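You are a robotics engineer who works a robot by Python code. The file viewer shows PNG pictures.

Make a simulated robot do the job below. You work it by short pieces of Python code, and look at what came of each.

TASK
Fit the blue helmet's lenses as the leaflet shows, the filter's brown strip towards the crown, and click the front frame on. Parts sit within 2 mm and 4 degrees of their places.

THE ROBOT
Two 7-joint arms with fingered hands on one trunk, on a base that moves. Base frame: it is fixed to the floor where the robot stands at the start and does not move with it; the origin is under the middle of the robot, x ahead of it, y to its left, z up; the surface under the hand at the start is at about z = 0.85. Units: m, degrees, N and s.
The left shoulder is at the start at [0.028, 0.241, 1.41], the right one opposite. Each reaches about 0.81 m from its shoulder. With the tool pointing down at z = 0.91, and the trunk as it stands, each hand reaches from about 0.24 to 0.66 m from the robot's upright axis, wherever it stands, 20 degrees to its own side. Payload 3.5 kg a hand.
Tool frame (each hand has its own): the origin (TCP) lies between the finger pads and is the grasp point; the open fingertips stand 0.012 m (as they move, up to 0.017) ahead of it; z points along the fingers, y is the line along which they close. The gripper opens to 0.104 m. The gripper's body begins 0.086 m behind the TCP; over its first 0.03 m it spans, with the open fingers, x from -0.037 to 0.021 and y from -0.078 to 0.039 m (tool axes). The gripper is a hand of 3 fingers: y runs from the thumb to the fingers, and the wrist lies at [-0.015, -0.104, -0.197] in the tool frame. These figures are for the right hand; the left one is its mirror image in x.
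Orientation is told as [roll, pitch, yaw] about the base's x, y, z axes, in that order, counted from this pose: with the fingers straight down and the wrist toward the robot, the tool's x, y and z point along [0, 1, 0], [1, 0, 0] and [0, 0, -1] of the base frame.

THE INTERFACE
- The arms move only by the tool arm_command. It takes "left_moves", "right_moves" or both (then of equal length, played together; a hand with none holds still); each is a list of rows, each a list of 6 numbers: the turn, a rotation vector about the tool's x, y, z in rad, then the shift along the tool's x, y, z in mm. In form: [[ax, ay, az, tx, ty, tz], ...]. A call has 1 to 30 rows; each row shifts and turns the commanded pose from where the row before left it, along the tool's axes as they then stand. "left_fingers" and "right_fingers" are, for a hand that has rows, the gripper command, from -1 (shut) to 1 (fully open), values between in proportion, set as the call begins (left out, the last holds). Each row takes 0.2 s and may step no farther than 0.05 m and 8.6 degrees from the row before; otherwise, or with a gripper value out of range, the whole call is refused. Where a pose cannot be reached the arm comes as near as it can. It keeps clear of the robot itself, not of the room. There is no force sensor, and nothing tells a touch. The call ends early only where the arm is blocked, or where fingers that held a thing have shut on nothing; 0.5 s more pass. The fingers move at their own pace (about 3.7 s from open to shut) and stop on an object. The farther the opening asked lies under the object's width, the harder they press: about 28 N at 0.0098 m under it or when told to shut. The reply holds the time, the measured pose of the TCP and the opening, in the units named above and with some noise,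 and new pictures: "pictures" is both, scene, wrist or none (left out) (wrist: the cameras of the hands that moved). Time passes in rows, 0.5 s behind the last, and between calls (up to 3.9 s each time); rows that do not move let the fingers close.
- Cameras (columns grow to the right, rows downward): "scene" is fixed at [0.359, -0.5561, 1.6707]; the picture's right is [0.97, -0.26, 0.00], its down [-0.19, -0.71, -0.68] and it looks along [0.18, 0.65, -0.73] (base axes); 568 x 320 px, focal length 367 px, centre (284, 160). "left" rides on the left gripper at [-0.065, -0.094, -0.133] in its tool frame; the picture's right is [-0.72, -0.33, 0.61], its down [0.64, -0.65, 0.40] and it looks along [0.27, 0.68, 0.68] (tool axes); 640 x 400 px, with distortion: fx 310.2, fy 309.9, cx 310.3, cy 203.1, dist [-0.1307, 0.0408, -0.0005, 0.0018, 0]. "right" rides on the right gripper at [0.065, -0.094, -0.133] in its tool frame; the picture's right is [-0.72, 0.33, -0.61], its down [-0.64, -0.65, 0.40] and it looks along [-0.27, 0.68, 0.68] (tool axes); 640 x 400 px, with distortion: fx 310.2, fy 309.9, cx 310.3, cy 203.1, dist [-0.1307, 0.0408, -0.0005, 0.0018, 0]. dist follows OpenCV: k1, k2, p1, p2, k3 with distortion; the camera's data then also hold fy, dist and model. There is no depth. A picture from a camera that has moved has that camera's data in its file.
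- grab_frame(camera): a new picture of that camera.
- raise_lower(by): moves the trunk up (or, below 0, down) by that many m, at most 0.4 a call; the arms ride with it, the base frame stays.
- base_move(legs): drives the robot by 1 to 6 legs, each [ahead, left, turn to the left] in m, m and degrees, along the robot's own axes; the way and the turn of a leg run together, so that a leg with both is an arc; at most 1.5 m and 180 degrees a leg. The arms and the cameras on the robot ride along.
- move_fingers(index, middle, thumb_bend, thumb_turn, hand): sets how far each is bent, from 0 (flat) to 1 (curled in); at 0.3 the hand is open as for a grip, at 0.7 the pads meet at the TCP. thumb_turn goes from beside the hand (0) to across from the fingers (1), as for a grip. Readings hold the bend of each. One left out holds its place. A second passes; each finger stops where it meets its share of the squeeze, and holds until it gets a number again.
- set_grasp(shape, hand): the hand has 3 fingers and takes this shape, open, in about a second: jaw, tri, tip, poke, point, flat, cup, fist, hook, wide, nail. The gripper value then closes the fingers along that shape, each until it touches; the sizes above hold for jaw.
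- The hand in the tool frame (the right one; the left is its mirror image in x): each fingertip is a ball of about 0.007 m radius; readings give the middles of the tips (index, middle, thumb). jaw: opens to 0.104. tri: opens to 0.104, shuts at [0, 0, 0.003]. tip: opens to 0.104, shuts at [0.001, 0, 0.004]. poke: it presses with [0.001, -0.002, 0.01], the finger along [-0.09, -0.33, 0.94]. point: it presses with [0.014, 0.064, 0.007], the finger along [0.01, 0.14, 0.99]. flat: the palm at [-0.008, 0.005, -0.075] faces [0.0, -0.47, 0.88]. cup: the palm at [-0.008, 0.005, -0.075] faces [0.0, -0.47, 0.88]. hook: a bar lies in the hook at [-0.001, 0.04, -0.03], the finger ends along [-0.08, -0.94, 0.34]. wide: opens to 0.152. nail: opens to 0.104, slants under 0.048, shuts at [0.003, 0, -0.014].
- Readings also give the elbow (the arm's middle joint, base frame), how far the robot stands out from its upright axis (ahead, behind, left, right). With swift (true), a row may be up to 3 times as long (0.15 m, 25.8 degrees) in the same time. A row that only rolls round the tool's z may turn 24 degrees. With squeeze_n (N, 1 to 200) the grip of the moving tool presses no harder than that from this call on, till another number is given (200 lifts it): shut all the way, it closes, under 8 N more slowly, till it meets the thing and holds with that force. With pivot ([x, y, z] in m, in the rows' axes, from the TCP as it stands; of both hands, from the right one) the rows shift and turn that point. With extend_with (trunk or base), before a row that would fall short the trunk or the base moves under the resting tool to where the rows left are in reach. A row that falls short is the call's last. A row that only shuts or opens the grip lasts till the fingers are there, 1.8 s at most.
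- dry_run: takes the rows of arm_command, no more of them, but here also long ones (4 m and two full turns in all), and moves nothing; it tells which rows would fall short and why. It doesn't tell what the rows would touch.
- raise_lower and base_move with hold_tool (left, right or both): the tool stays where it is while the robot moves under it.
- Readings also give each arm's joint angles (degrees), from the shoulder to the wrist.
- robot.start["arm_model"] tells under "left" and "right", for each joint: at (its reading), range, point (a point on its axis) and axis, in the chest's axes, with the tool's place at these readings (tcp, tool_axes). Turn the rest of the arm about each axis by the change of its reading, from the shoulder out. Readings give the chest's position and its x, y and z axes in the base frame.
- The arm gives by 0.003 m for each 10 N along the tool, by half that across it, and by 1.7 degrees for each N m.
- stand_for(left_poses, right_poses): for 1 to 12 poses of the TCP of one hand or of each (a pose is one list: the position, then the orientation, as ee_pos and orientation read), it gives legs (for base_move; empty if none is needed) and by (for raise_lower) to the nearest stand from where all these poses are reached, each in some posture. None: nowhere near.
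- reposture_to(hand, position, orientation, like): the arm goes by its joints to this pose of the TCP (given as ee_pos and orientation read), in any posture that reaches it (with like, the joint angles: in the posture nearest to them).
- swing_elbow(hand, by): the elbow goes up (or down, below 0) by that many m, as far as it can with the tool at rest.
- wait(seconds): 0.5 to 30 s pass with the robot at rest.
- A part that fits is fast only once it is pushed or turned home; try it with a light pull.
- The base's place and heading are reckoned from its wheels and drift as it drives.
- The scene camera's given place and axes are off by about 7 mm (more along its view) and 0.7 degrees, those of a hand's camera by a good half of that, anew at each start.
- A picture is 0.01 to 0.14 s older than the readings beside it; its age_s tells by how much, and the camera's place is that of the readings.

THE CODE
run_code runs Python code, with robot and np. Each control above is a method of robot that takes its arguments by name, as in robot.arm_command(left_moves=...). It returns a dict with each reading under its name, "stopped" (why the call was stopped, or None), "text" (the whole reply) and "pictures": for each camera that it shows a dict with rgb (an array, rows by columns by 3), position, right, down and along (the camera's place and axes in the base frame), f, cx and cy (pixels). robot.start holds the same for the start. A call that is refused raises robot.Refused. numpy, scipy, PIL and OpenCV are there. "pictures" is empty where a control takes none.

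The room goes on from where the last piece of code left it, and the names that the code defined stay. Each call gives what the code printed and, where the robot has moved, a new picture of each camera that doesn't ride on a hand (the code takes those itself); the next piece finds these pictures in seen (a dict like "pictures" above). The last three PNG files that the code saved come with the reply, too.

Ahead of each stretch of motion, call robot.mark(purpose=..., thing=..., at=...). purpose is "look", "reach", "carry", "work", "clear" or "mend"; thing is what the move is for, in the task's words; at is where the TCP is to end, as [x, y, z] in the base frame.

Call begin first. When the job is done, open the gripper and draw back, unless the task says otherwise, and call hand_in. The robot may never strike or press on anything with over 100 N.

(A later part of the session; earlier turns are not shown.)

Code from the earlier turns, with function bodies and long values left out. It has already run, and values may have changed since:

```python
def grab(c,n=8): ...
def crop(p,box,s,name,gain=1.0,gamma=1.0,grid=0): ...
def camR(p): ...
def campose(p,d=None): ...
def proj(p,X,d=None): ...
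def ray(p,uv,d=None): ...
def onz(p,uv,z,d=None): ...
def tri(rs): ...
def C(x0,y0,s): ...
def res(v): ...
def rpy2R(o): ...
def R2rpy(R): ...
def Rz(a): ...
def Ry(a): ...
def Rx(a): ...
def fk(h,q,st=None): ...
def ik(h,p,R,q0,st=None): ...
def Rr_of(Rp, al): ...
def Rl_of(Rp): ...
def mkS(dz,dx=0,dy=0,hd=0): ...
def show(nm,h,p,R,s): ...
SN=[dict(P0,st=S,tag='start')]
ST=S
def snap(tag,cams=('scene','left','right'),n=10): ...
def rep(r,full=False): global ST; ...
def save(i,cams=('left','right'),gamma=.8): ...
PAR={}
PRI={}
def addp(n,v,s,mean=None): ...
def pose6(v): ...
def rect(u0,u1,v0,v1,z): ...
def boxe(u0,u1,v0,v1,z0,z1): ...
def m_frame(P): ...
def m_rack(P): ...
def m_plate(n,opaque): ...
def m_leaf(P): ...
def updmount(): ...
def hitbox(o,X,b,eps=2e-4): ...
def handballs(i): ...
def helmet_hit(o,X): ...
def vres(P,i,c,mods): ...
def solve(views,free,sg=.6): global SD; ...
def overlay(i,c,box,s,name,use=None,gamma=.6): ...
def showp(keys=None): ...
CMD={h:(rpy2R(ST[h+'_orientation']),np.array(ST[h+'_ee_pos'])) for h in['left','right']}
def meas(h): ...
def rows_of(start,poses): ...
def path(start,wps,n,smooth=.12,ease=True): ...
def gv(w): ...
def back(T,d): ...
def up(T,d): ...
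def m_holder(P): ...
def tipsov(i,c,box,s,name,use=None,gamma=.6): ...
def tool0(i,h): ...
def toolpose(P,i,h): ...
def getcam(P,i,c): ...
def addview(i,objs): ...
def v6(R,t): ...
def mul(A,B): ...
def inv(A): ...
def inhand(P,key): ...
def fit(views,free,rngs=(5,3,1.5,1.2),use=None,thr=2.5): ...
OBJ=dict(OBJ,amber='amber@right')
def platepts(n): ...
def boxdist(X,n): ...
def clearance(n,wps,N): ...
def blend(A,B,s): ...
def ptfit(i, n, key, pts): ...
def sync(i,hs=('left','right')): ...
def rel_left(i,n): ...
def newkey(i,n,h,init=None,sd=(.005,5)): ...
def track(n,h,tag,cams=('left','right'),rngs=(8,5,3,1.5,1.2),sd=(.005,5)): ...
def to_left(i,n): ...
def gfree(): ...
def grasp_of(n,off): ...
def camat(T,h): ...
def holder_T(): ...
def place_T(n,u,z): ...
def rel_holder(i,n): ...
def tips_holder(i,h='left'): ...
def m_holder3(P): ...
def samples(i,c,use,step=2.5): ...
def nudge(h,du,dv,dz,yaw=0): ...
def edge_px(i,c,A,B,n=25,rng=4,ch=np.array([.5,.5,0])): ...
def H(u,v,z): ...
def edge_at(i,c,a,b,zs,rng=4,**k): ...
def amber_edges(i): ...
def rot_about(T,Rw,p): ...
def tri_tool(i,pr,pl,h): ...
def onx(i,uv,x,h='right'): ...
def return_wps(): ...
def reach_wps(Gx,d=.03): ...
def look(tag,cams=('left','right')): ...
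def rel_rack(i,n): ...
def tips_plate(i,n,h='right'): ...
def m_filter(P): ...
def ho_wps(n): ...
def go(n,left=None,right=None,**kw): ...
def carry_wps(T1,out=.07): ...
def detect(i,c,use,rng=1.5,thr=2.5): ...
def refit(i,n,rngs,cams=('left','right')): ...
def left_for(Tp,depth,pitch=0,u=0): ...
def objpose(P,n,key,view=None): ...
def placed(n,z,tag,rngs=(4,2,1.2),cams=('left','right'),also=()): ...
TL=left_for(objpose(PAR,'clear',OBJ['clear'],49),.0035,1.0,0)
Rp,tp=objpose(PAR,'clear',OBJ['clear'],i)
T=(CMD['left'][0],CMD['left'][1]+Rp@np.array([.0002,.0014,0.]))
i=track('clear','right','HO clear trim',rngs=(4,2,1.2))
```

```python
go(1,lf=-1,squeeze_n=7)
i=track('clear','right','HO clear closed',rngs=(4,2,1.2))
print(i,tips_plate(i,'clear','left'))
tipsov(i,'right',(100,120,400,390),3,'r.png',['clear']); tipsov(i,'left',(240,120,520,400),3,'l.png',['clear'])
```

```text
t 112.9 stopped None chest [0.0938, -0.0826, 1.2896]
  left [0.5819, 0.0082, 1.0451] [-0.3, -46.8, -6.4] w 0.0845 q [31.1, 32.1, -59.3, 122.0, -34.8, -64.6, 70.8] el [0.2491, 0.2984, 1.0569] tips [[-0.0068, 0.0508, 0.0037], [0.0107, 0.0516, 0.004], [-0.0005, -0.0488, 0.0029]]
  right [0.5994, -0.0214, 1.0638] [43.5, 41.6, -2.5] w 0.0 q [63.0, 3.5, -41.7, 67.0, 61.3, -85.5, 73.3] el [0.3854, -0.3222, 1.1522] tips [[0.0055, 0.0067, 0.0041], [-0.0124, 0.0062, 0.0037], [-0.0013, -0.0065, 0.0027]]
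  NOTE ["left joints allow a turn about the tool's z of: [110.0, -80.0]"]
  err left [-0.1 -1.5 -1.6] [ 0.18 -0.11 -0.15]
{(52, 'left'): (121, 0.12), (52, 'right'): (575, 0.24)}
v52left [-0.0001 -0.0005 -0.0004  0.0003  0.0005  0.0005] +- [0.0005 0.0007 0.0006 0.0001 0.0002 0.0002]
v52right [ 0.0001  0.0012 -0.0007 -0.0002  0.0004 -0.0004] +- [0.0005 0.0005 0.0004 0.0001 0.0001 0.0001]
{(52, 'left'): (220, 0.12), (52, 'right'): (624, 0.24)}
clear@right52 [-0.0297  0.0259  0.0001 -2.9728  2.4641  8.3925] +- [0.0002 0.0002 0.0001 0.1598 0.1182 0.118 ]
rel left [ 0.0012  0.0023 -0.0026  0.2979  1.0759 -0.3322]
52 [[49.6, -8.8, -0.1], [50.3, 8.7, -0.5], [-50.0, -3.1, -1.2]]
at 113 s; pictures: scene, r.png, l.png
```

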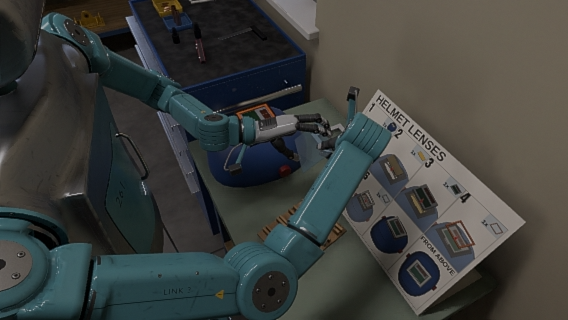

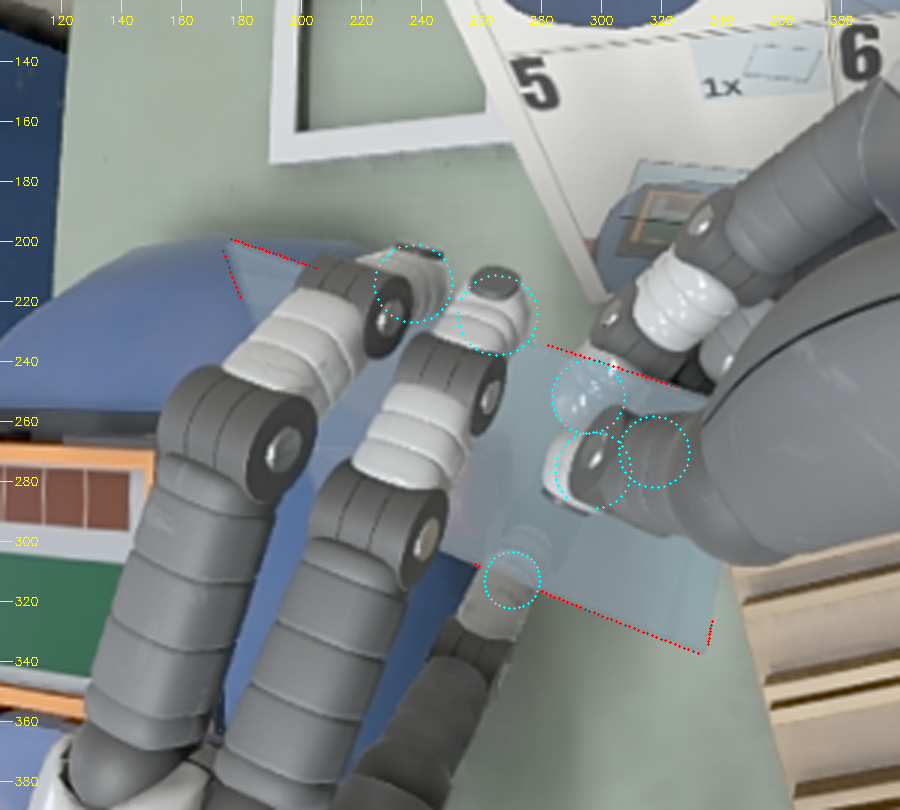

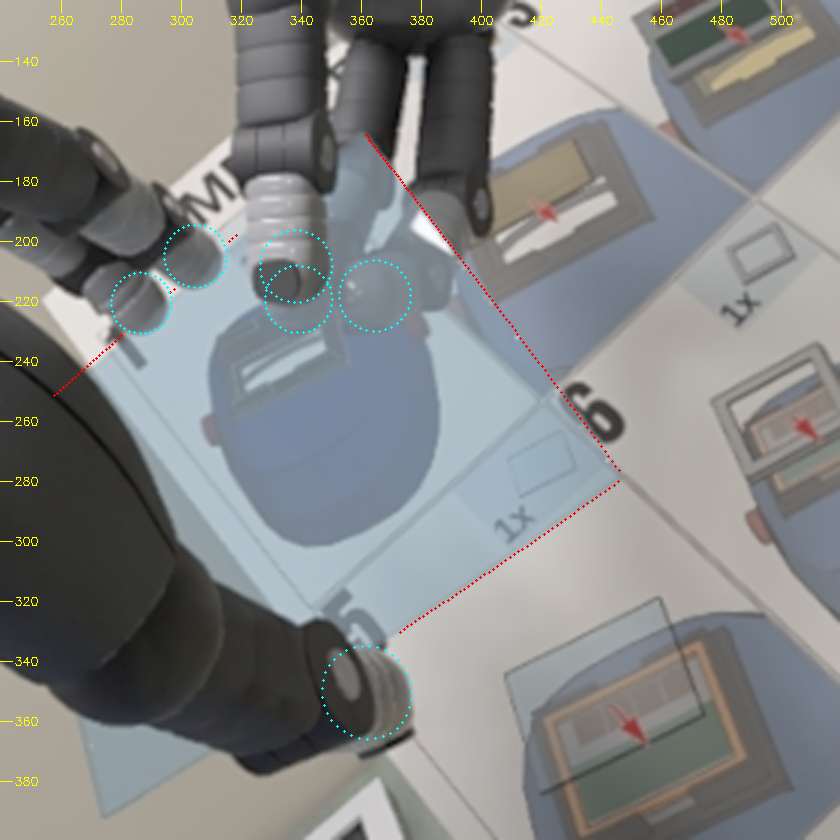

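```python
to_left(i,'clear')
robot.mark(purpose='clear',thing='clear cover lens',at=[float(x) for x in CMD['right'][1]])
go(1,rf=gv(.022))
i=track('clear','left','clear released by right',rngs=(4,2,1.2))
print(i,tips_plate(i,'clear','left'),tips_plate(i,'clear','right'))
tipsov(i,'right',(100,120,400,390),3,'r.png',['clear'])
```

```text
t 114.4 stopped None chest [0.0938, -0.0826, 1.2896]
  left [0.582, 0.0082, 1.0453] [-0.3, -46.8, -6.4] w 0.0846 q [31.1, 32.1, -59.3, 122.0, -34.8, -64.6, 70.8] el [0.2491, 0.2984, 1.0569] tips [[-0.0068, 0.0508, 0.0037], [0.0107, 0.0516, 0.004], [-0.0005, -0.0488, 0.0029]]
  right [0.5993, -0.0213, 1.0636] [43.5, 41.6, -2.5] w 0.0231 q [62.9, 3.5, -41.7, 67.0, 61.3, -85.5, 73.3] el [0.3854, -0.3222, 1.1522] tips [[0.0054, 0.0181, 0.0044], [-0.0113, 0.0179, 0.0038], [-0.0003, -0.0193, 0.0034]]
  NOTE ["right joints allow a turn about the tool's z of: [40.0, -90.0]"]
  err right [-0.  -0.3  1. ] [ 0.01 -0.14 -0.05]
{(53, 'left'): (112, 0.11), (53, 'right'): (562, 0.24)}
v53left [-0.0002 -0.0005 -0.0003  0.0003  0.0005  0.0006] +- [0.0005 0.0007 0.0006 0.0002 0.0002 0.0002]
v53right [-0.0001  0.0013 -0.0005 -0.0002  0.0004 -0.0004] +- [0.0005 0.0005 0.0004 0.0001 0.0001 0.0001]
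{(53, 'left'): (217, 0.12), (53, 'right'): (592, 0.14)}
clear@left53 [ 0.0001  0.0023 -0.0019 -2.102   2.8038 -0.3794] +- [0.0002 0.0001 0.0003 0.1283 0.2782 0.0907]
rel left [ 0.0001  0.0023 -0.0019 -2.102   2.8038 -0.3794]
53 [[50.7, -8.8, 0.4], [51.4, 8.7, 0.8], [-48.8, -3.0, -3.5]] [[27.7, -21.1, -19.2], [17.4, -34.2, -21.0], [22.1, -29.6, 17.2]]
at 114 s; pictures: scene, r.png
```

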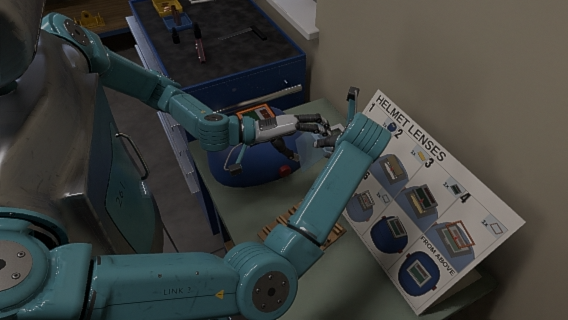

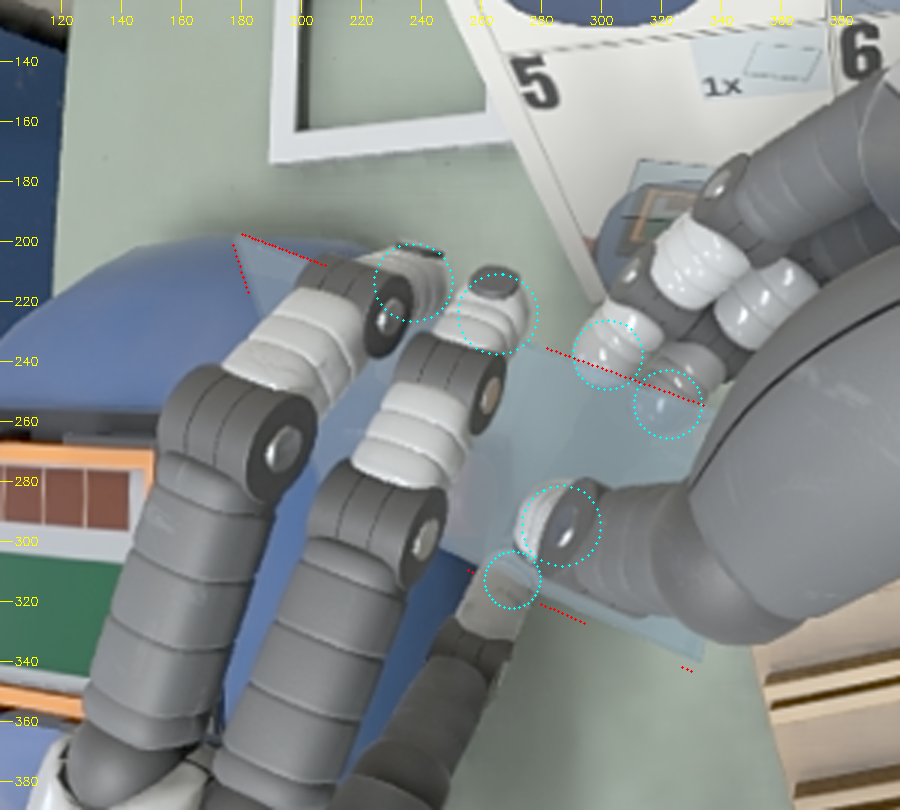

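```python
k=OBJ['clear']; PAR[k]=np.array([0.0011,0.0023,-0.0030,-1.5,1.0,-0.35])
refit(i,'clear',(2.5,1.5,1.2))
print(rel_left(i,'clear'),tips_plate(i,'clear','left'))
tipsov(i,'right',(100,120,400,390),3,'r.png',['clear']); tipsov(i,'left',(240,120,520,400),3,'l.png',['clear'])
```

```text
{(53, 'left'): (216, 0.12), (53, 'right'): (592, 0.18)}
clear@left53 [ 0.0001  0.0023 -0.0019 -2.1032  2.8013 -0.3873] +- [0.0002 0.0001 0.0003 0.1263 0.28   0.0855]
[ 0.0001  0.0023 -0.0019 -2.1032  2.8013 -0.3873] [[50.7, -8.8, 0.4], [51.4, 8.7, 0.8], [-48.8, -3.0, -3.5]]
at 114 s; pictures: r.png, l.png
```

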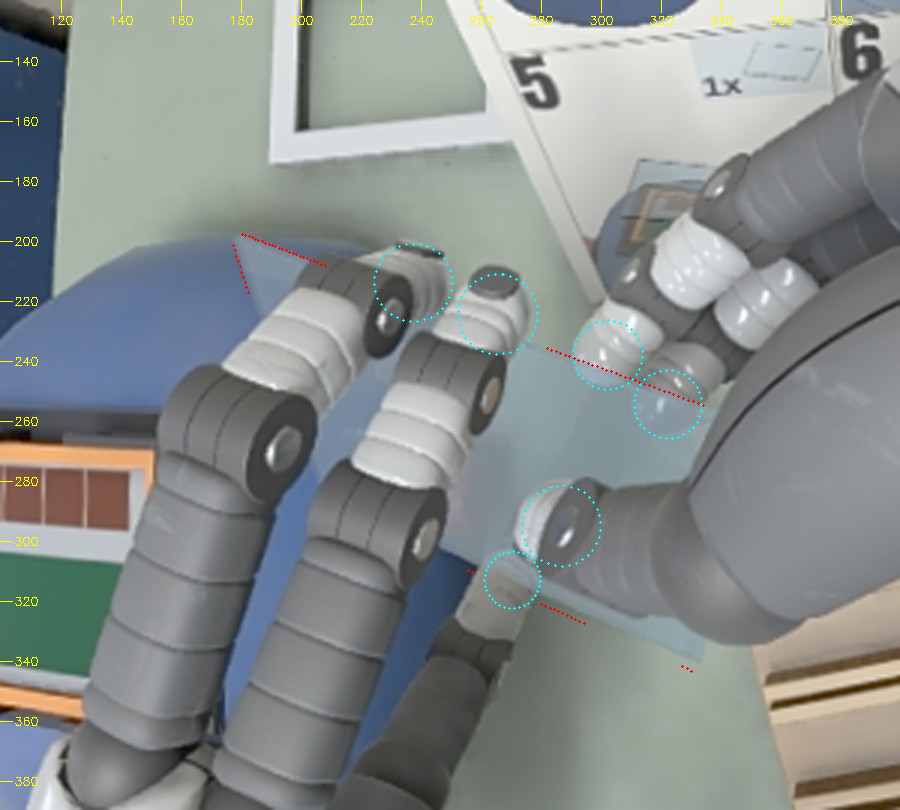

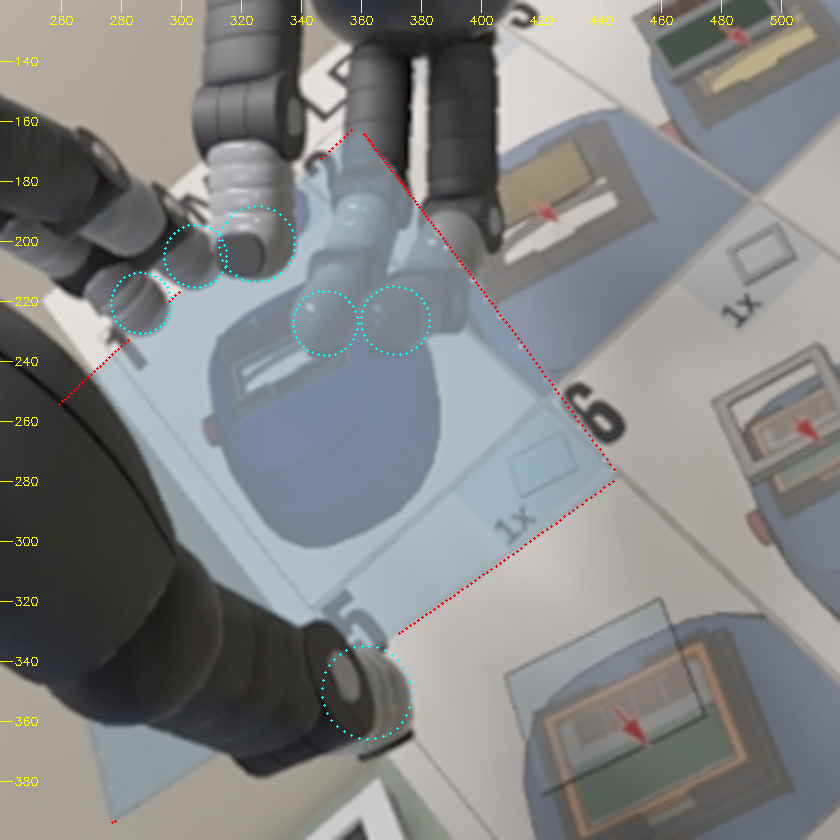

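```python
print(PAR['clear_d'], PRI['clear_d'])
ptfit(i,'clear',k,[('right',(179.5,197.5),(1,1)),('right',(333,339.5),(-1,-1)),('left',(358.5,162),(1,-1)),('left',(445.5,278),(-1,-1)),('left',(277,392),(-1,1))])
refit(i,'clear',(1.5,1.2))
print(rel_left(i,'clear'),tips_plate(i,'clear','left'))
V=[(j,c) for j in range(49,54) for c in('left','right')]
r=solve(V,['clear_d']+[SN[j]['objs']['clear'] for j in range(49,54)]+[f'v{j}{c}' for j,c in V]); print(r); showp(['clear_d']+[SN[j]['objs']['clear'] for j in range(49,54)])
print(rel_left(i,'clear'),tips_plate(i,'clear','left'))
tipsov(i,'right',(160,180,360,360),5,'r.png',['clear']); tipsov(i,'left',(240,150,460,400),4,'l.png',['clear'])
```

```text
[0.045 0.055 0.001] (array([0.045 , 0.055 , 0.0013]), array([0.0002, 0.0003, 0.0005]))
[ 0.0009  0.0022 -0.0032 -2.4223  1.5578 -0.6012] [-1.3 -1.3  0.5  0.6  0.6 -0.4  0.2  0.1  0.2  0.7  0.1 -0.  -0.1 -0.  -0.1 -0. ]
{(53, 'left'): (210, 0.13), (53, 'right'): (594, 0.24)}
clear@left53 [ 0.0008  0.0023 -0.0032 -3.0391  1.4808 -0.4643] +- [0.0001 0.0001 0.0002 0.1655 0.1945 0.109 ]
[ 0.0008  0.0023 -0.0032 -3.0391  1.4808 -0.4643] [[50.0, -8.7, 0.3], [50.7, 8.8, 1.0], [-49.6, -3.1, -1.2]]
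{(49, 'left'): (237, 0.13), (49, 'right'): (380, 0.11), (50, 'left'): (220, 0.11), (50, 'right'): (626, 0.17), (51, 'left'): (216, 0.11), (51, 'right'): (607, 0.15), (52, 'left'): (220, 0.12), (52, 'right'): (624, 0.23), (53, 'left'): (210, 0.13), (53, 'right'): (594, 0.23)}
clear_d [0.0449 0.0549 0.0007] +- [0.0002 0.0003 0.0002]
clear@right49 [-0.03    0.0255 -0.0001 -3.1377  2.8038  8.8101] +- [0.0002 0.0003 0.0001 0.1308 0.144  0.0957]
clear@right50 [-0.0304  0.0254 -0.0004 -3.2045  2.867   8.9081] +- [0.0002 0.0003 0.0001 0.1354 0.1371 0.1043]
clear@right51 [-0.0302  0.0255 -0.0003 -3.1768  2.7951  8.8229] +- [0.0002 0.0003 0.0001 0.1387 0.1388 0.1051]
clear@right52 [-0.03    0.0257  0.     -2.9451  2.9338  8.3467] +- [0.0002 0.0003 0.0002 0.1573 0.1572 0.1135]
clear@left53 [ 0.0007  0.0022 -0.0031 -2.8091  1.5694 -0.6352] +- [0.0001 0.0003 0.0002 0.1697 0.1937 0.1136]
[ 0.0007  0.0022 -0.0031 -2.8091  1.5694 -0.6352] [[50.1, -8.5, 0.4], [50.8, 9.0, 1.0], [-49.5, -3.2, -1.3]]
at 114 s; pictures: r.png, l.png
```

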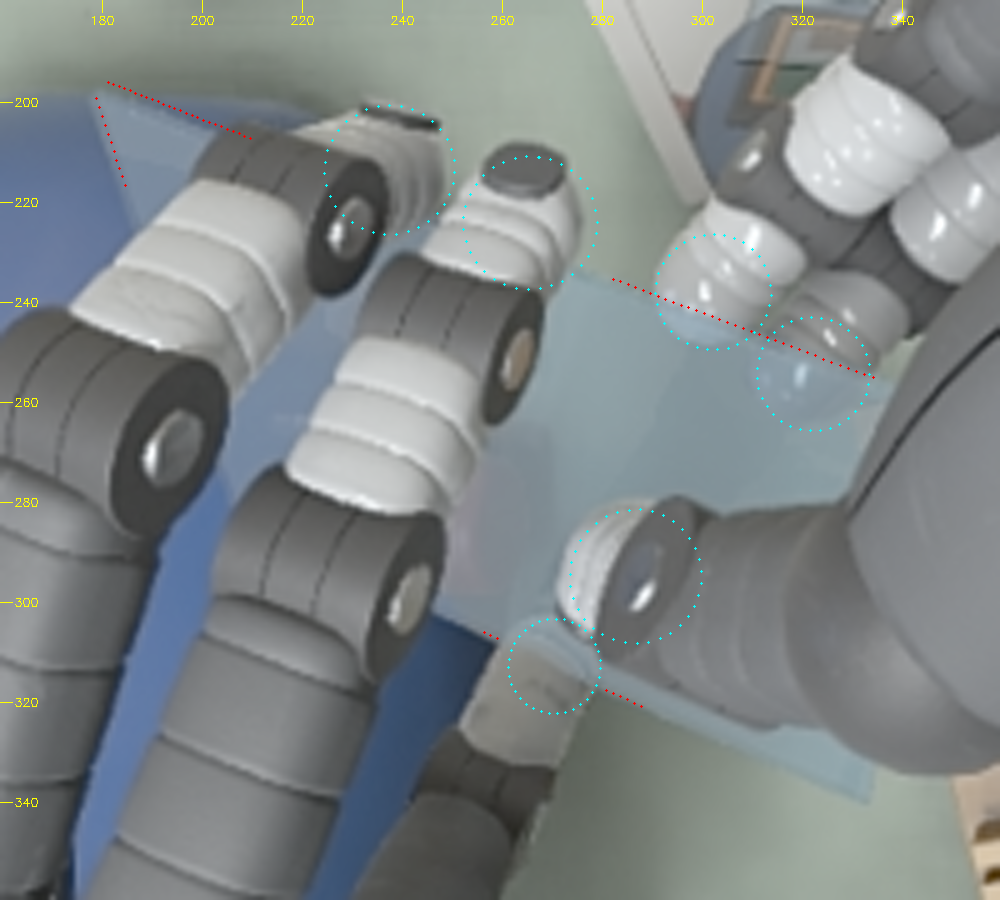

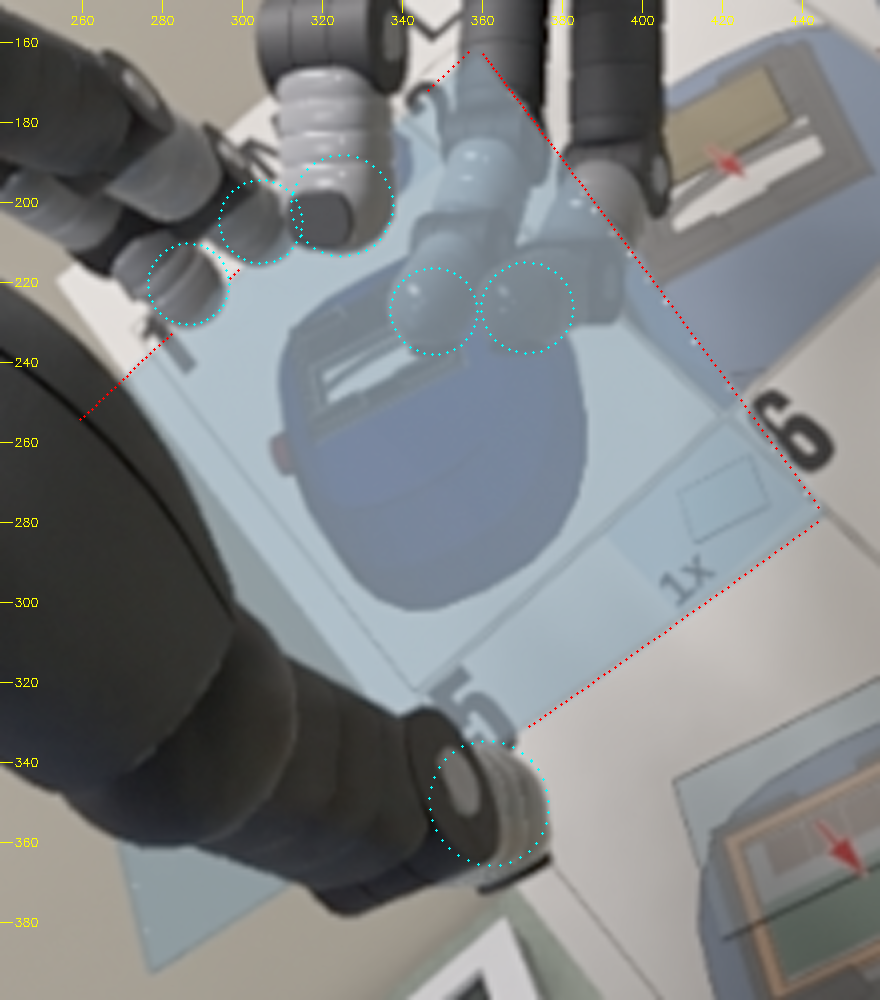

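```python
sync(i)
T1=place_T('clear',0,.012)
wps=carry_wps(T1)
print(go(17,left=wps,dry=True))
robot.mark(purpose='carry',thing='clear cover lens',at=[float(x) for x in place_T('clear',0,-.0013)[1]])
go(17,left=wps)
i=track('clear','left','clear above',rngs=(2.5,1.5,1.2),sd=(.002,3))
print(i,rel_holder(i,'clear'),tips_holder(i),tips_plate(i,'clear','left'))
tipsov(i,'right',(0,220,200,400),5,'r.png',['clear','holder']); tipsov(i,'left',(230,120,520,400),4,'l.png',['clear','holder'])
```

```text
every row is in reach
left fingertips at the last pose, as now bent (base frame): [[0.546, 0.197, 1.001], [0.543, 0.213, 1.002], [0.447, 0.181, 1.0]]
t 118.2 stopped None chest [0.0937, -0.0826, 1.2899]
  left [0.4953, 0.1914, 1.0038] [2.6, -1.6, 12.0] w 0.0841 q [35.1, 56.6, -42.8, 132.8, 27.3, -92.2, 65.9] el [0.227, 0.3981, 1.1431] tips [[-0.0068, 0.0508, 0.0037], [0.0107, 0.0516, 0.004], [-0.0005, -0.0488, 0.0029]]
  right [0.5993, -0.0213, 1.0636] [43.5, 41.6, -2.5] w 0.023 q [62.9, 3.5, -41.7, 66.9, 61.3, -85.5, 73.3] el [0.3854, -0.3222, 1.1522] tips [[0.0054, 0.0181, 0.0044], [-0.0113, 0.0179, 0.0038], [-0.0003, -0.0193, 0.0034]]
  NOTE ["left joints allow a turn about the tool's z of: [240.0, -30.0]"]
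  err left [0.4 0.8 0.4] [-0.19 -0.04 -0.07]
{(54, 'left'): (618, 0.18), (54, 'right'): (543, 0.13)}
v54left [-0.001   0.0011 -0.0014 -0.0002  0.0009 -0.0006] +- [0.0004 0.0005 0.0003 0.0001 0.     0.0002]
v54right [ 0.0001  0.0013 -0.0002 -0.0002  0.0003 -0.0003] +- [0.0005 0.0005 0.0004 0.0001 0.0001 0.0001]
{(54, 'left'): (738, 0.16), (54, 'right'): (607, 0.13)}
clear@left54 [ 0.0005  0.0021 -0.0026 -1.7287  1.7094 -0.1056] +- [0.0001 0.0001 0.0002 0.1993 0.1509 0.086 ]
rel left [ 0.0005  0.0021 -0.0026 -1.7287  1.7094 -0.1056]
54 [ 0.23  1.26 12.32  0.95  0.28  0.37] [[50.6, -7.2, 12.1], [51.2, 10.3, 12.6], [-49.1, -1.6, 10.6]] [[50.3, -8.8, 0.1], [51.1, 8.7, 0.3], [-49.3, -2.6, -1.9]]
at 118 s; pictures: scene, r.png, l.png
```

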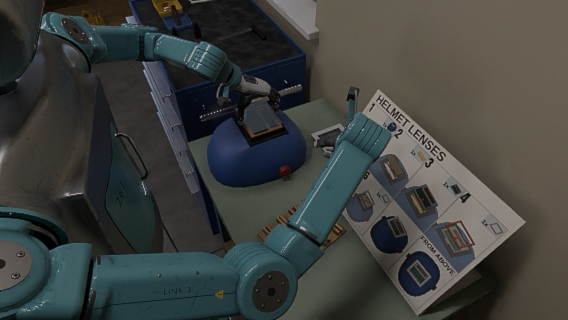

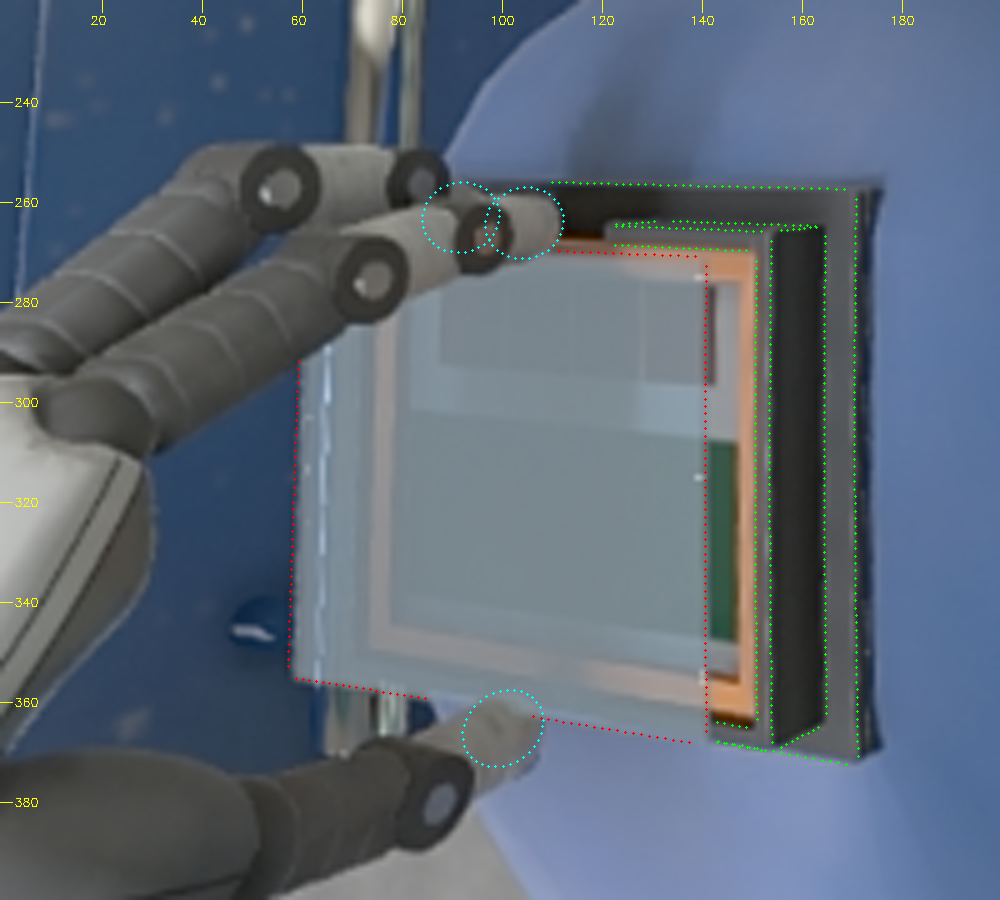

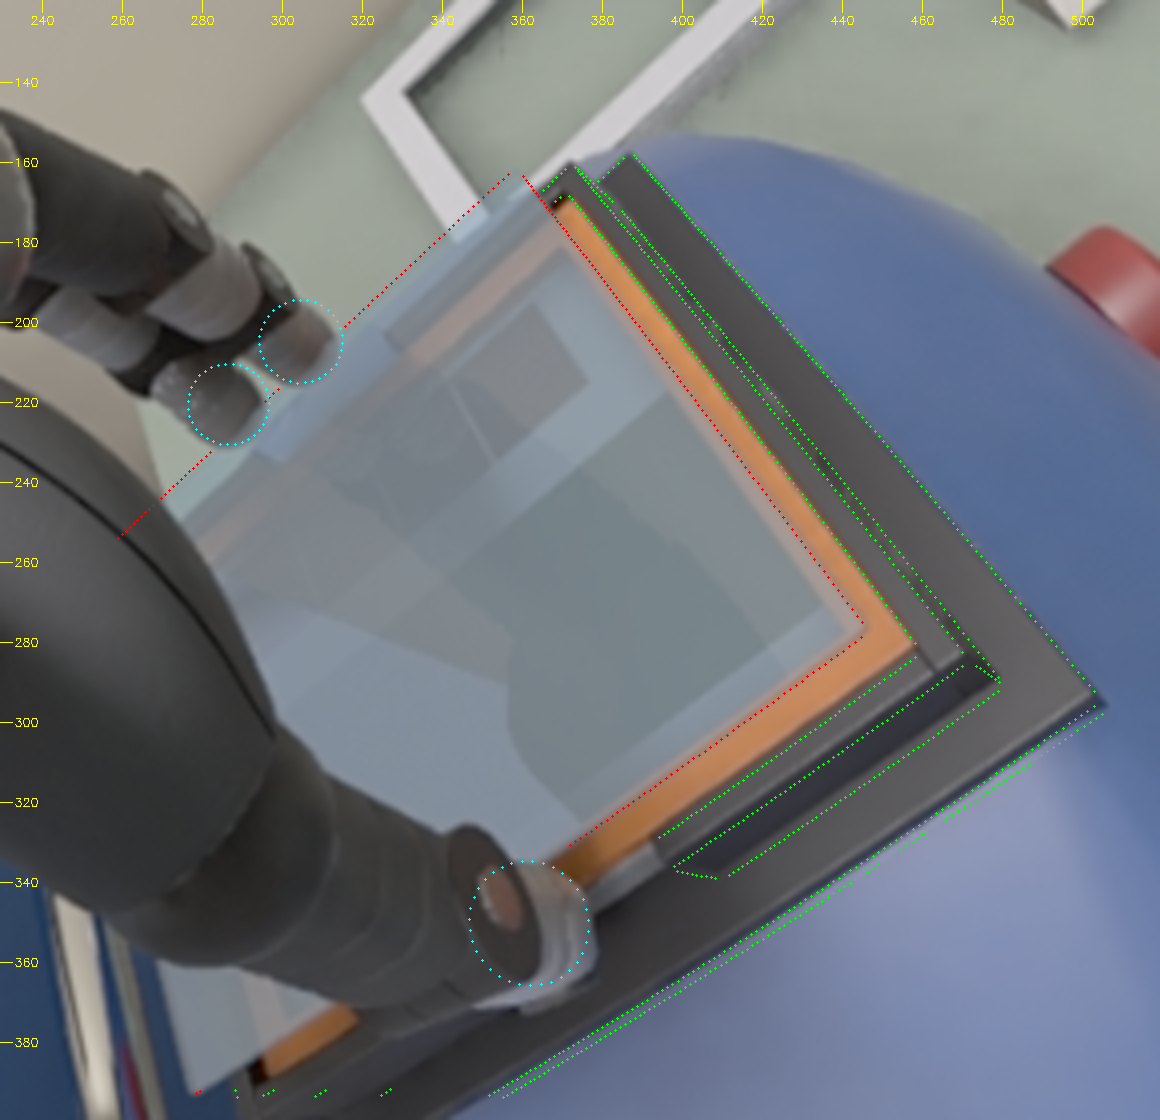

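```python
sync(i,['left'])
go(4,left=[place_T('clear',0,.002)])
i=track('clear','left','clear mouth',rngs=(2,1.5,1.2),sd=(.001,1.5))
print(i,rel_holder(i,'clear'),tips_holder(i),tips_plate(i,'clear','left'))
tipsov(i,'right',(0,220,200,400),5,'r.png',['clear']); tipsov(i,'left',(230,120,520,400),4,'l.png',['clear'])
```

```text
t 119.3 stopped None chest [0.0937, -0.0826, 1.2899]
  left [0.4936, 0.1909, 0.9951] [1.9, -1.7, 12.1] w 0.0841 q [33.6, 56.6, -43.2, 132.4, 25.8, -90.3, 66.6] el [0.2215, 0.4015, 1.1379] tips [[-0.0068, 0.0508, 0.0037], [0.0107, 0.0516, 0.004], [-0.0005, -0.0488, 0.0029]]
  right [0.5993, -0.0213, 1.0636] [43.5, 41.6, -2.5] w 0.023 q [62.9, 3.5, -41.7, 66.9, 61.3, -85.5, 73.3] el [0.3854, -0.3222, 1.1522] tips [[0.0054, 0.0181, 0.0044], [-0.0113, 0.0179, 0.0038], [-0.0003, -0.0193, 0.0034]]
  NOTE ["left joints allow a turn about the tool's z of: [240.0, -30.0]"]
  err left [-1.5  0.1  2.2] [0.17 0.05 0.55]
{(55, 'left'): (744, 0.13), (55, 'right'): (481, 0.13)}
v55left [-0.0002 -0.0006 -0.0017  0.      0.0004 -0.0002] +- [0.0004 0.0004 0.0003 0.     0.     0.0002]
v55right [ 0.0002  0.0011 -0.0001 -0.0002  0.0003 -0.0003] +- [0.0005 0.0005 0.0005 0.0001 0.0001 0.0001]
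{(55, 'left'): (849, 0.13), (55, 'right'): (566, 0.13)}
clear@left55 [ 0.0013  0.0023 -0.0036 -2.0368  1.7436  0.1037] +- [0.0001 0.0001 0.0002 0.1327 0.134  0.1066]
rel left [ 0.0013  0.0023 -0.0036 -2.0368  1.7436  0.1037]
55 [-0.7   0.14  3.06 -0.06  0.    0.64] [[48.9, -8.5, 4.2], [49.5, 9.0, 4.5], [-50.7, -3.1, 2.1]] [[49.5, -9.2, 1.1], [50.3, 8.3, 1.5], [-50.1, -2.7, -0.9]]
at 119 s; pictures: scene, r.png, l.png
```

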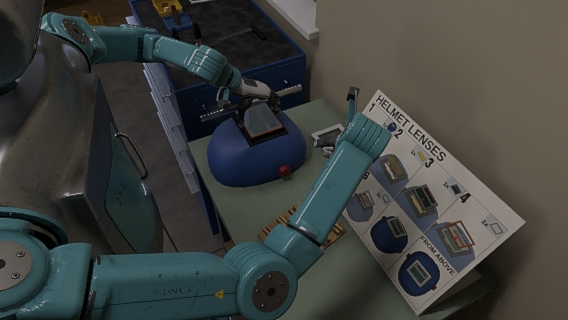

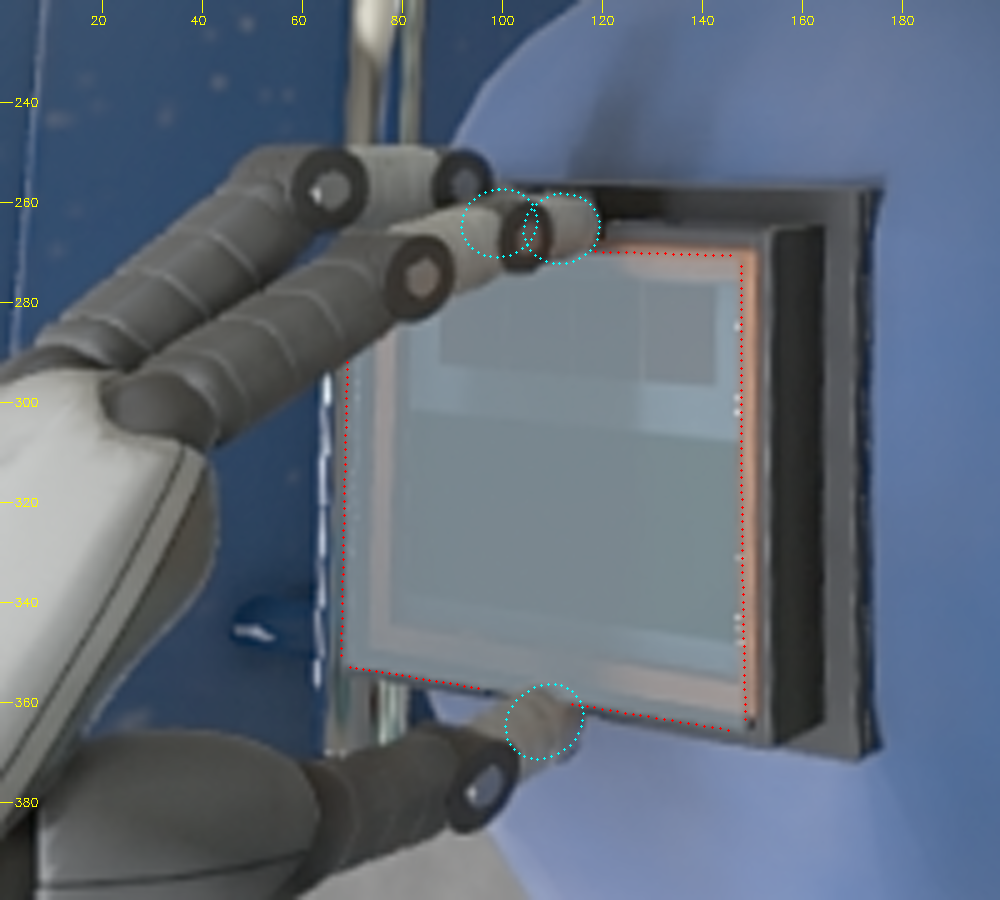

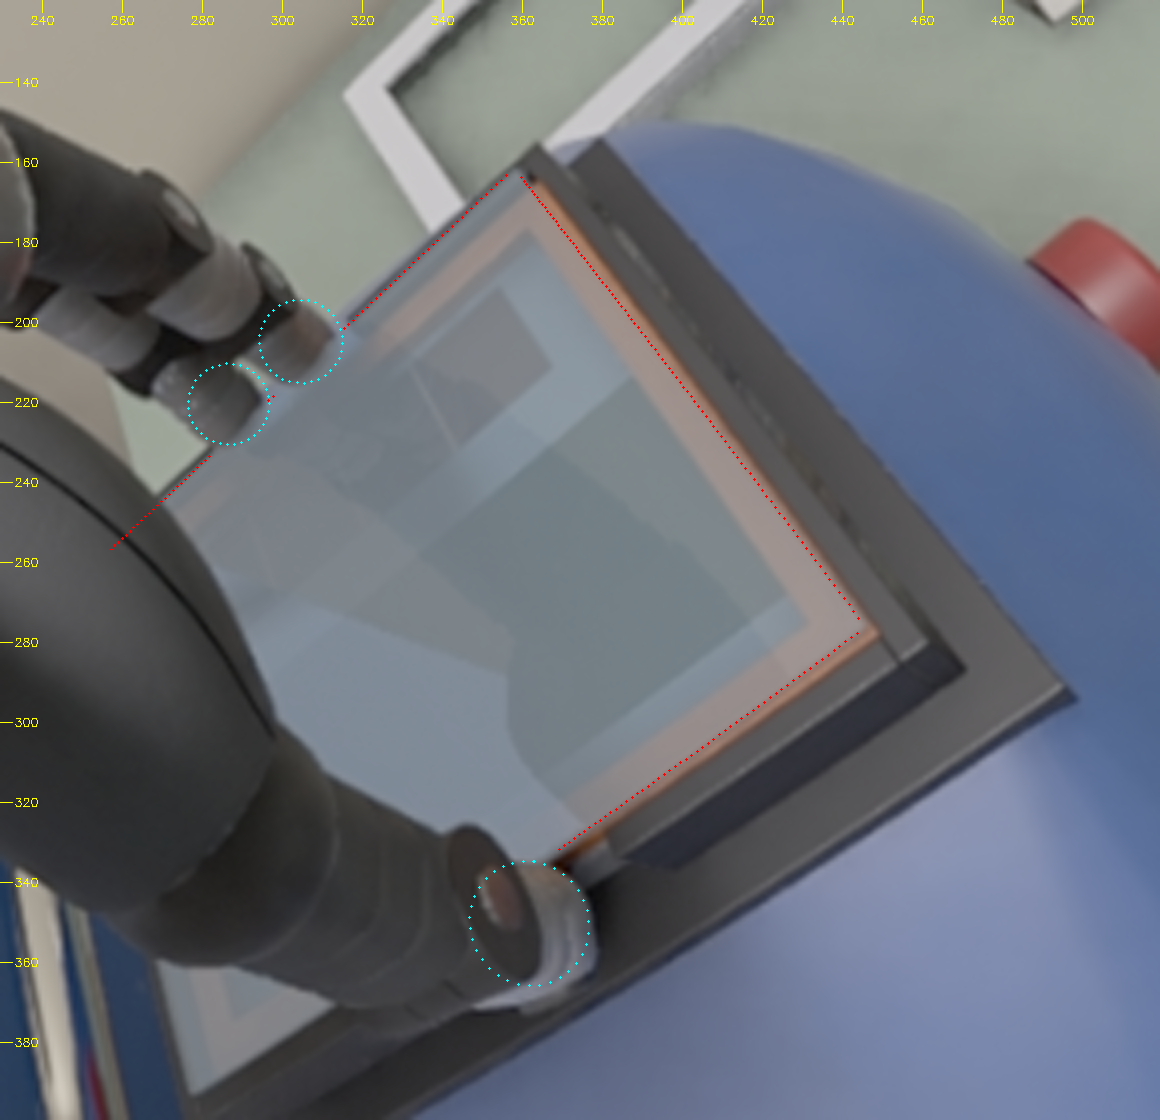

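```python
go(2,left=[nudge('left',.7,-.1,-2.0,-.6)])
i=track('clear','left','clear mouth 2',rngs=(1.5,1.2),sd=(.0007,1.))
print(i,rel_holder(i,'clear'),tips_holder(i),tips_plate(i,'clear','left'))
crop(SN[i]['right'],(40,240,190,390),6,'r.png',1,.7,20); crop(SN[i]['left'],(240,140,480,400),4,'l.png',1,.7,20)
```

```text
t 120.0 stopped None chest [0.0934, -0.0827, 1.29]
  left [0.4958, 0.1907, 0.9924] [1.8, -1.8, 11.2] w 0.0843 q [33.5, 56.8, -43.3, 131.7, 26.0, -88.9, 65.7] el [0.2213, 0.3985, 1.139] tips [[-0.0068, 0.0508, 0.0037], [0.0112, 0.0512, 0.0041], [-0.0005, -0.0488, 0.0029]]
  right [0.599, -0.0213, 1.0638] [43.5, 41.6, -2.5] w 0.023 q [62.9, 3.5, -41.7, 66.9, 61.3, -85.5, 73.3] el [0.3854, -0.3222, 1.1522] tips [[0.0054, 0.0181, 0.0044], [-0.0113, 0.0179, 0.0038], [-0.0003, -0.0193, 0.0034]]
  NOTE ["left joints allow a turn about the tool's z of: [240.0, -30.0]"]
  err left [ 0.  -0.1  1.5] [ 0.09 -0.07  0.24]
{(56, 'left'): (750, 0.13), (56, 'right'): (501, 0.14)}
v56left [-0.0003 -0.0007 -0.0018 -0.0005 -0.0004 -0.0008] +- [0.0004 0.0004 0.0003 0.     0.     0.0001]
v56right [ 0.0004  0.0007 -0.0002 -0.0003  0.0002 -0.0003] +- [0.0005 0.0005 0.0004 0.0001 0.0001 0.0001]
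{(56, 'left'): (816, 0.13), (56, 'right'): (547, 0.15)}
clear@left56 [ 0.0009  0.002  -0.0032 -2.0449  1.6578  0.4316] +- [0.0001 0.0003 0.0002 0.1941 0.1302 0.1302]
rel left [ 0.0009  0.002  -0.0032 -2.0449  1.6578  0.4316]
56 [ 0.74 -0.77  0.25 -0.13 -0.08  0.06] [[50.5, -9.9, 1.1], [51.1, 8.1, 1.3], [-49.0, -2.9, -1.0]] [[49.8, -9.2, 0.6], [50.3, 8.8, 0.9], [-49.7, -2.1, -1.2]]
at 120 s; pictures: scene, r.png, l.png
```

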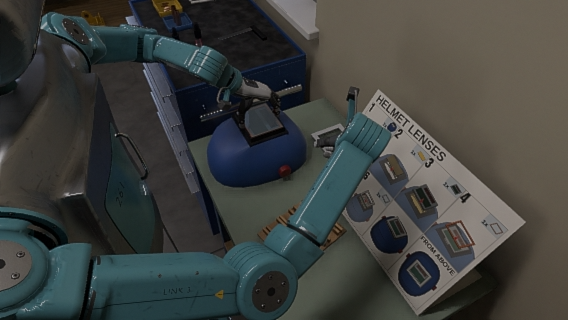

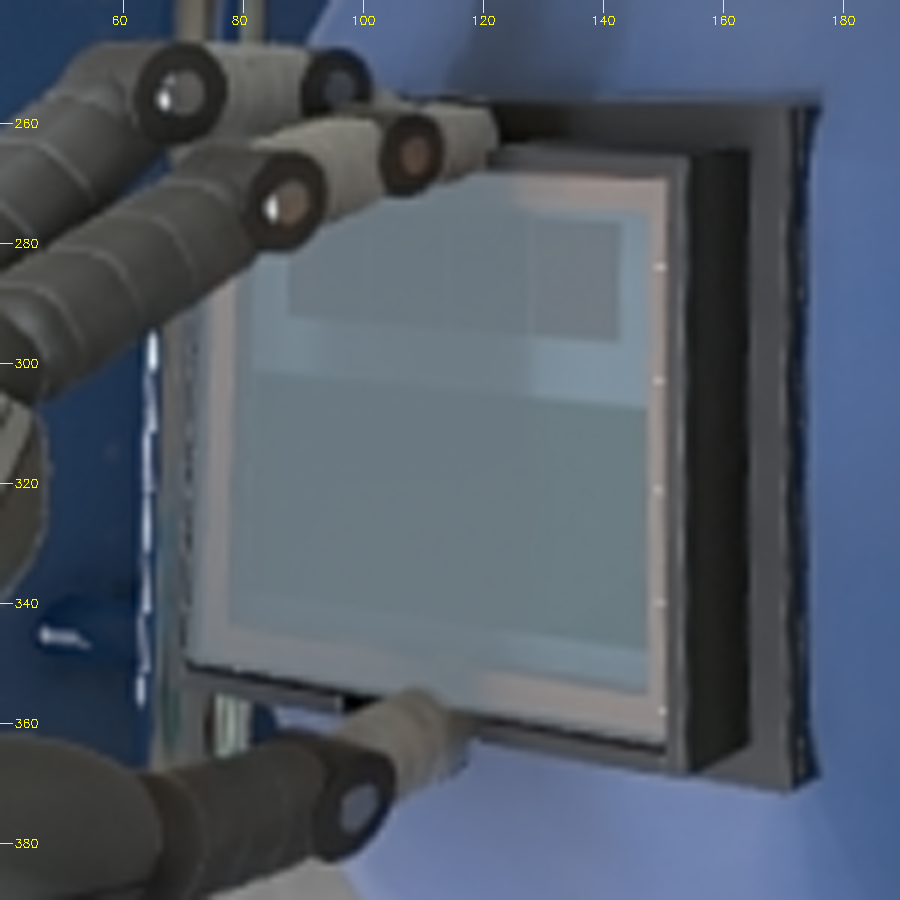

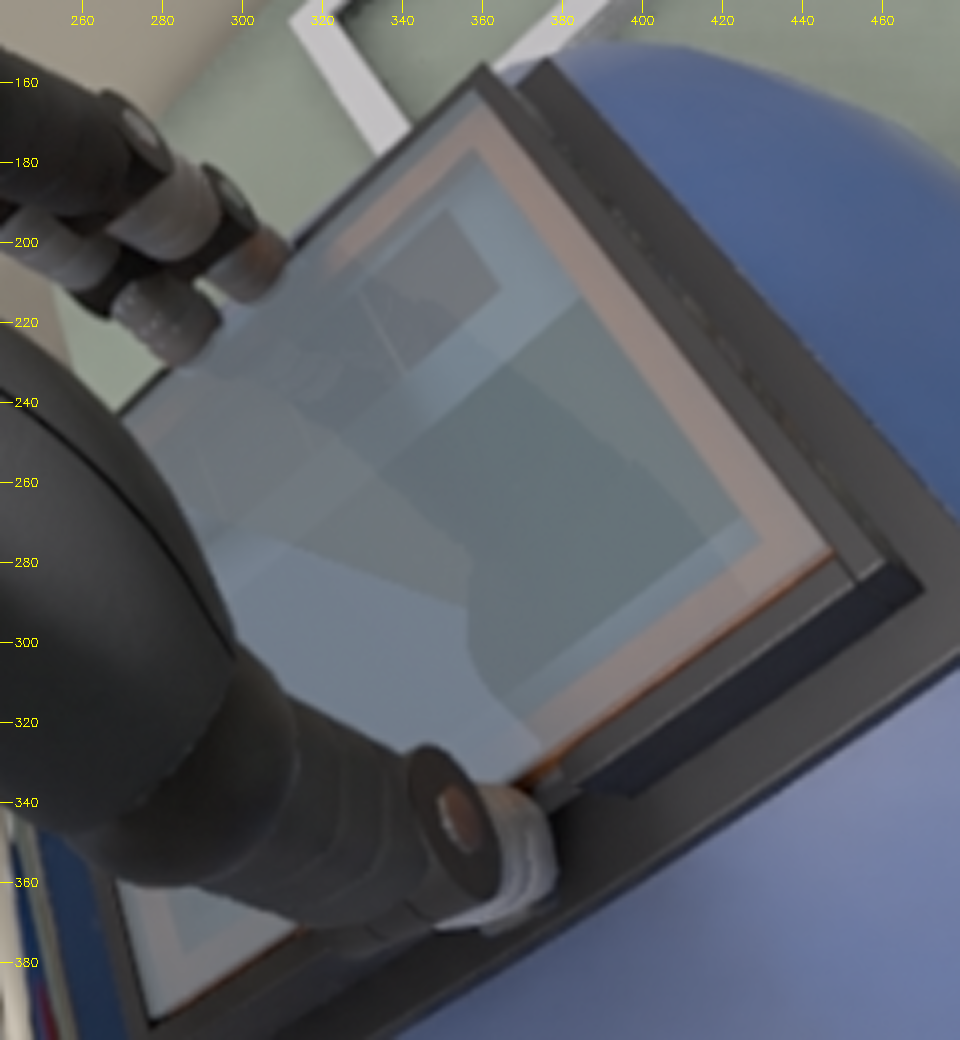

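```python
go(2,left=[nudge('left',-.4,.5,-1.5,0)])
i=track('clear','left','clear down',rngs=(1.5,1.2),sd=(.0007,1.))
print(i,rel_holder(i,'clear'),tips_holder(i),tips_plate(i,'clear','left'))
crop(SN[i]['right'],(40,240,190,390),6,'r.png',1,.7,20); crop(SN[i]['left'],(240,140,480,400),4,'l.png',1,.7,20)
```

```text
t 120.5 stopped None chest [0.0935, -0.0828, 1.29]
  left [0.495, 0.1903, 0.991] [1.8, -1.8, 11.2] w 0.0843 q [33.3, 56.9, -43.2, 131.7, 25.8, -88.7, 65.7] el [0.224, 0.401, 1.1411] tips [[-0.0068, 0.0508, 0.0037], [0.0112, 0.0512, 0.0041], [-0.0005, -0.0488, 0.0029]]
  right [0.5991, -0.0215, 1.0637] [43.5, 41.6, -2.5] w 0.023 q [62.9, 3.5, -41.7, 66.9, 61.3, -85.5, 73.3] el [0.3854, -0.3222, 1.1522] tips [[0.0054, 0.0181, 0.0044], [-0.0113, 0.0179, 0.0038], [-0.0003, -0.0193, 0.0034]]
  NOTE ["left joints allow a turn about the tool's z of: [240.0, -30.0]"]
  err left [-0.3 -0.9  1.6] [ 0.09 -0.07  0.24]
{(57, 'left'): (801, 0.14), (57, 'right'): (528, 0.13)}
v57left [-0.0002 -0.0004 -0.0024  0.0002  0.0009 -0.    ] +- [0.0004 0.0004 0.0003 0.     0.     0.0001]
v57right [ 0.0003  0.0008 -0.0004 -0.0004  0.0003 -0.0003] +- [0.0005 0.0005 0.0004 0.0001 0.0001 0.0001]
{(57, 'left'): (832, 0.14), (57, 'right'): (573, 0.13)}
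clear@left57 [ 0.0004  0.0028 -0.0031 -2.4677  0.7468  0.5558] +- [0.0001 0.0003 0.0002 0.2291 0.2048 0.2658]
rel left [ 0.0004  0.0028 -0.0031 -2.4677  0.7468  0.5558]
57 [ 0.35  0.76 -0.26 -0.57 -1.05  0.12] [[50.7, -9.3, 0.4], [51.2, 8.7, 0.6], [-48.9, -2.2, -1.8]] [[50.3, -10.1, -0.4], [50.9, 7.9, -0.0], [-49.3, -2.8, -0.6]]
at 121 s; pictures: scene, r.png, l.png
```

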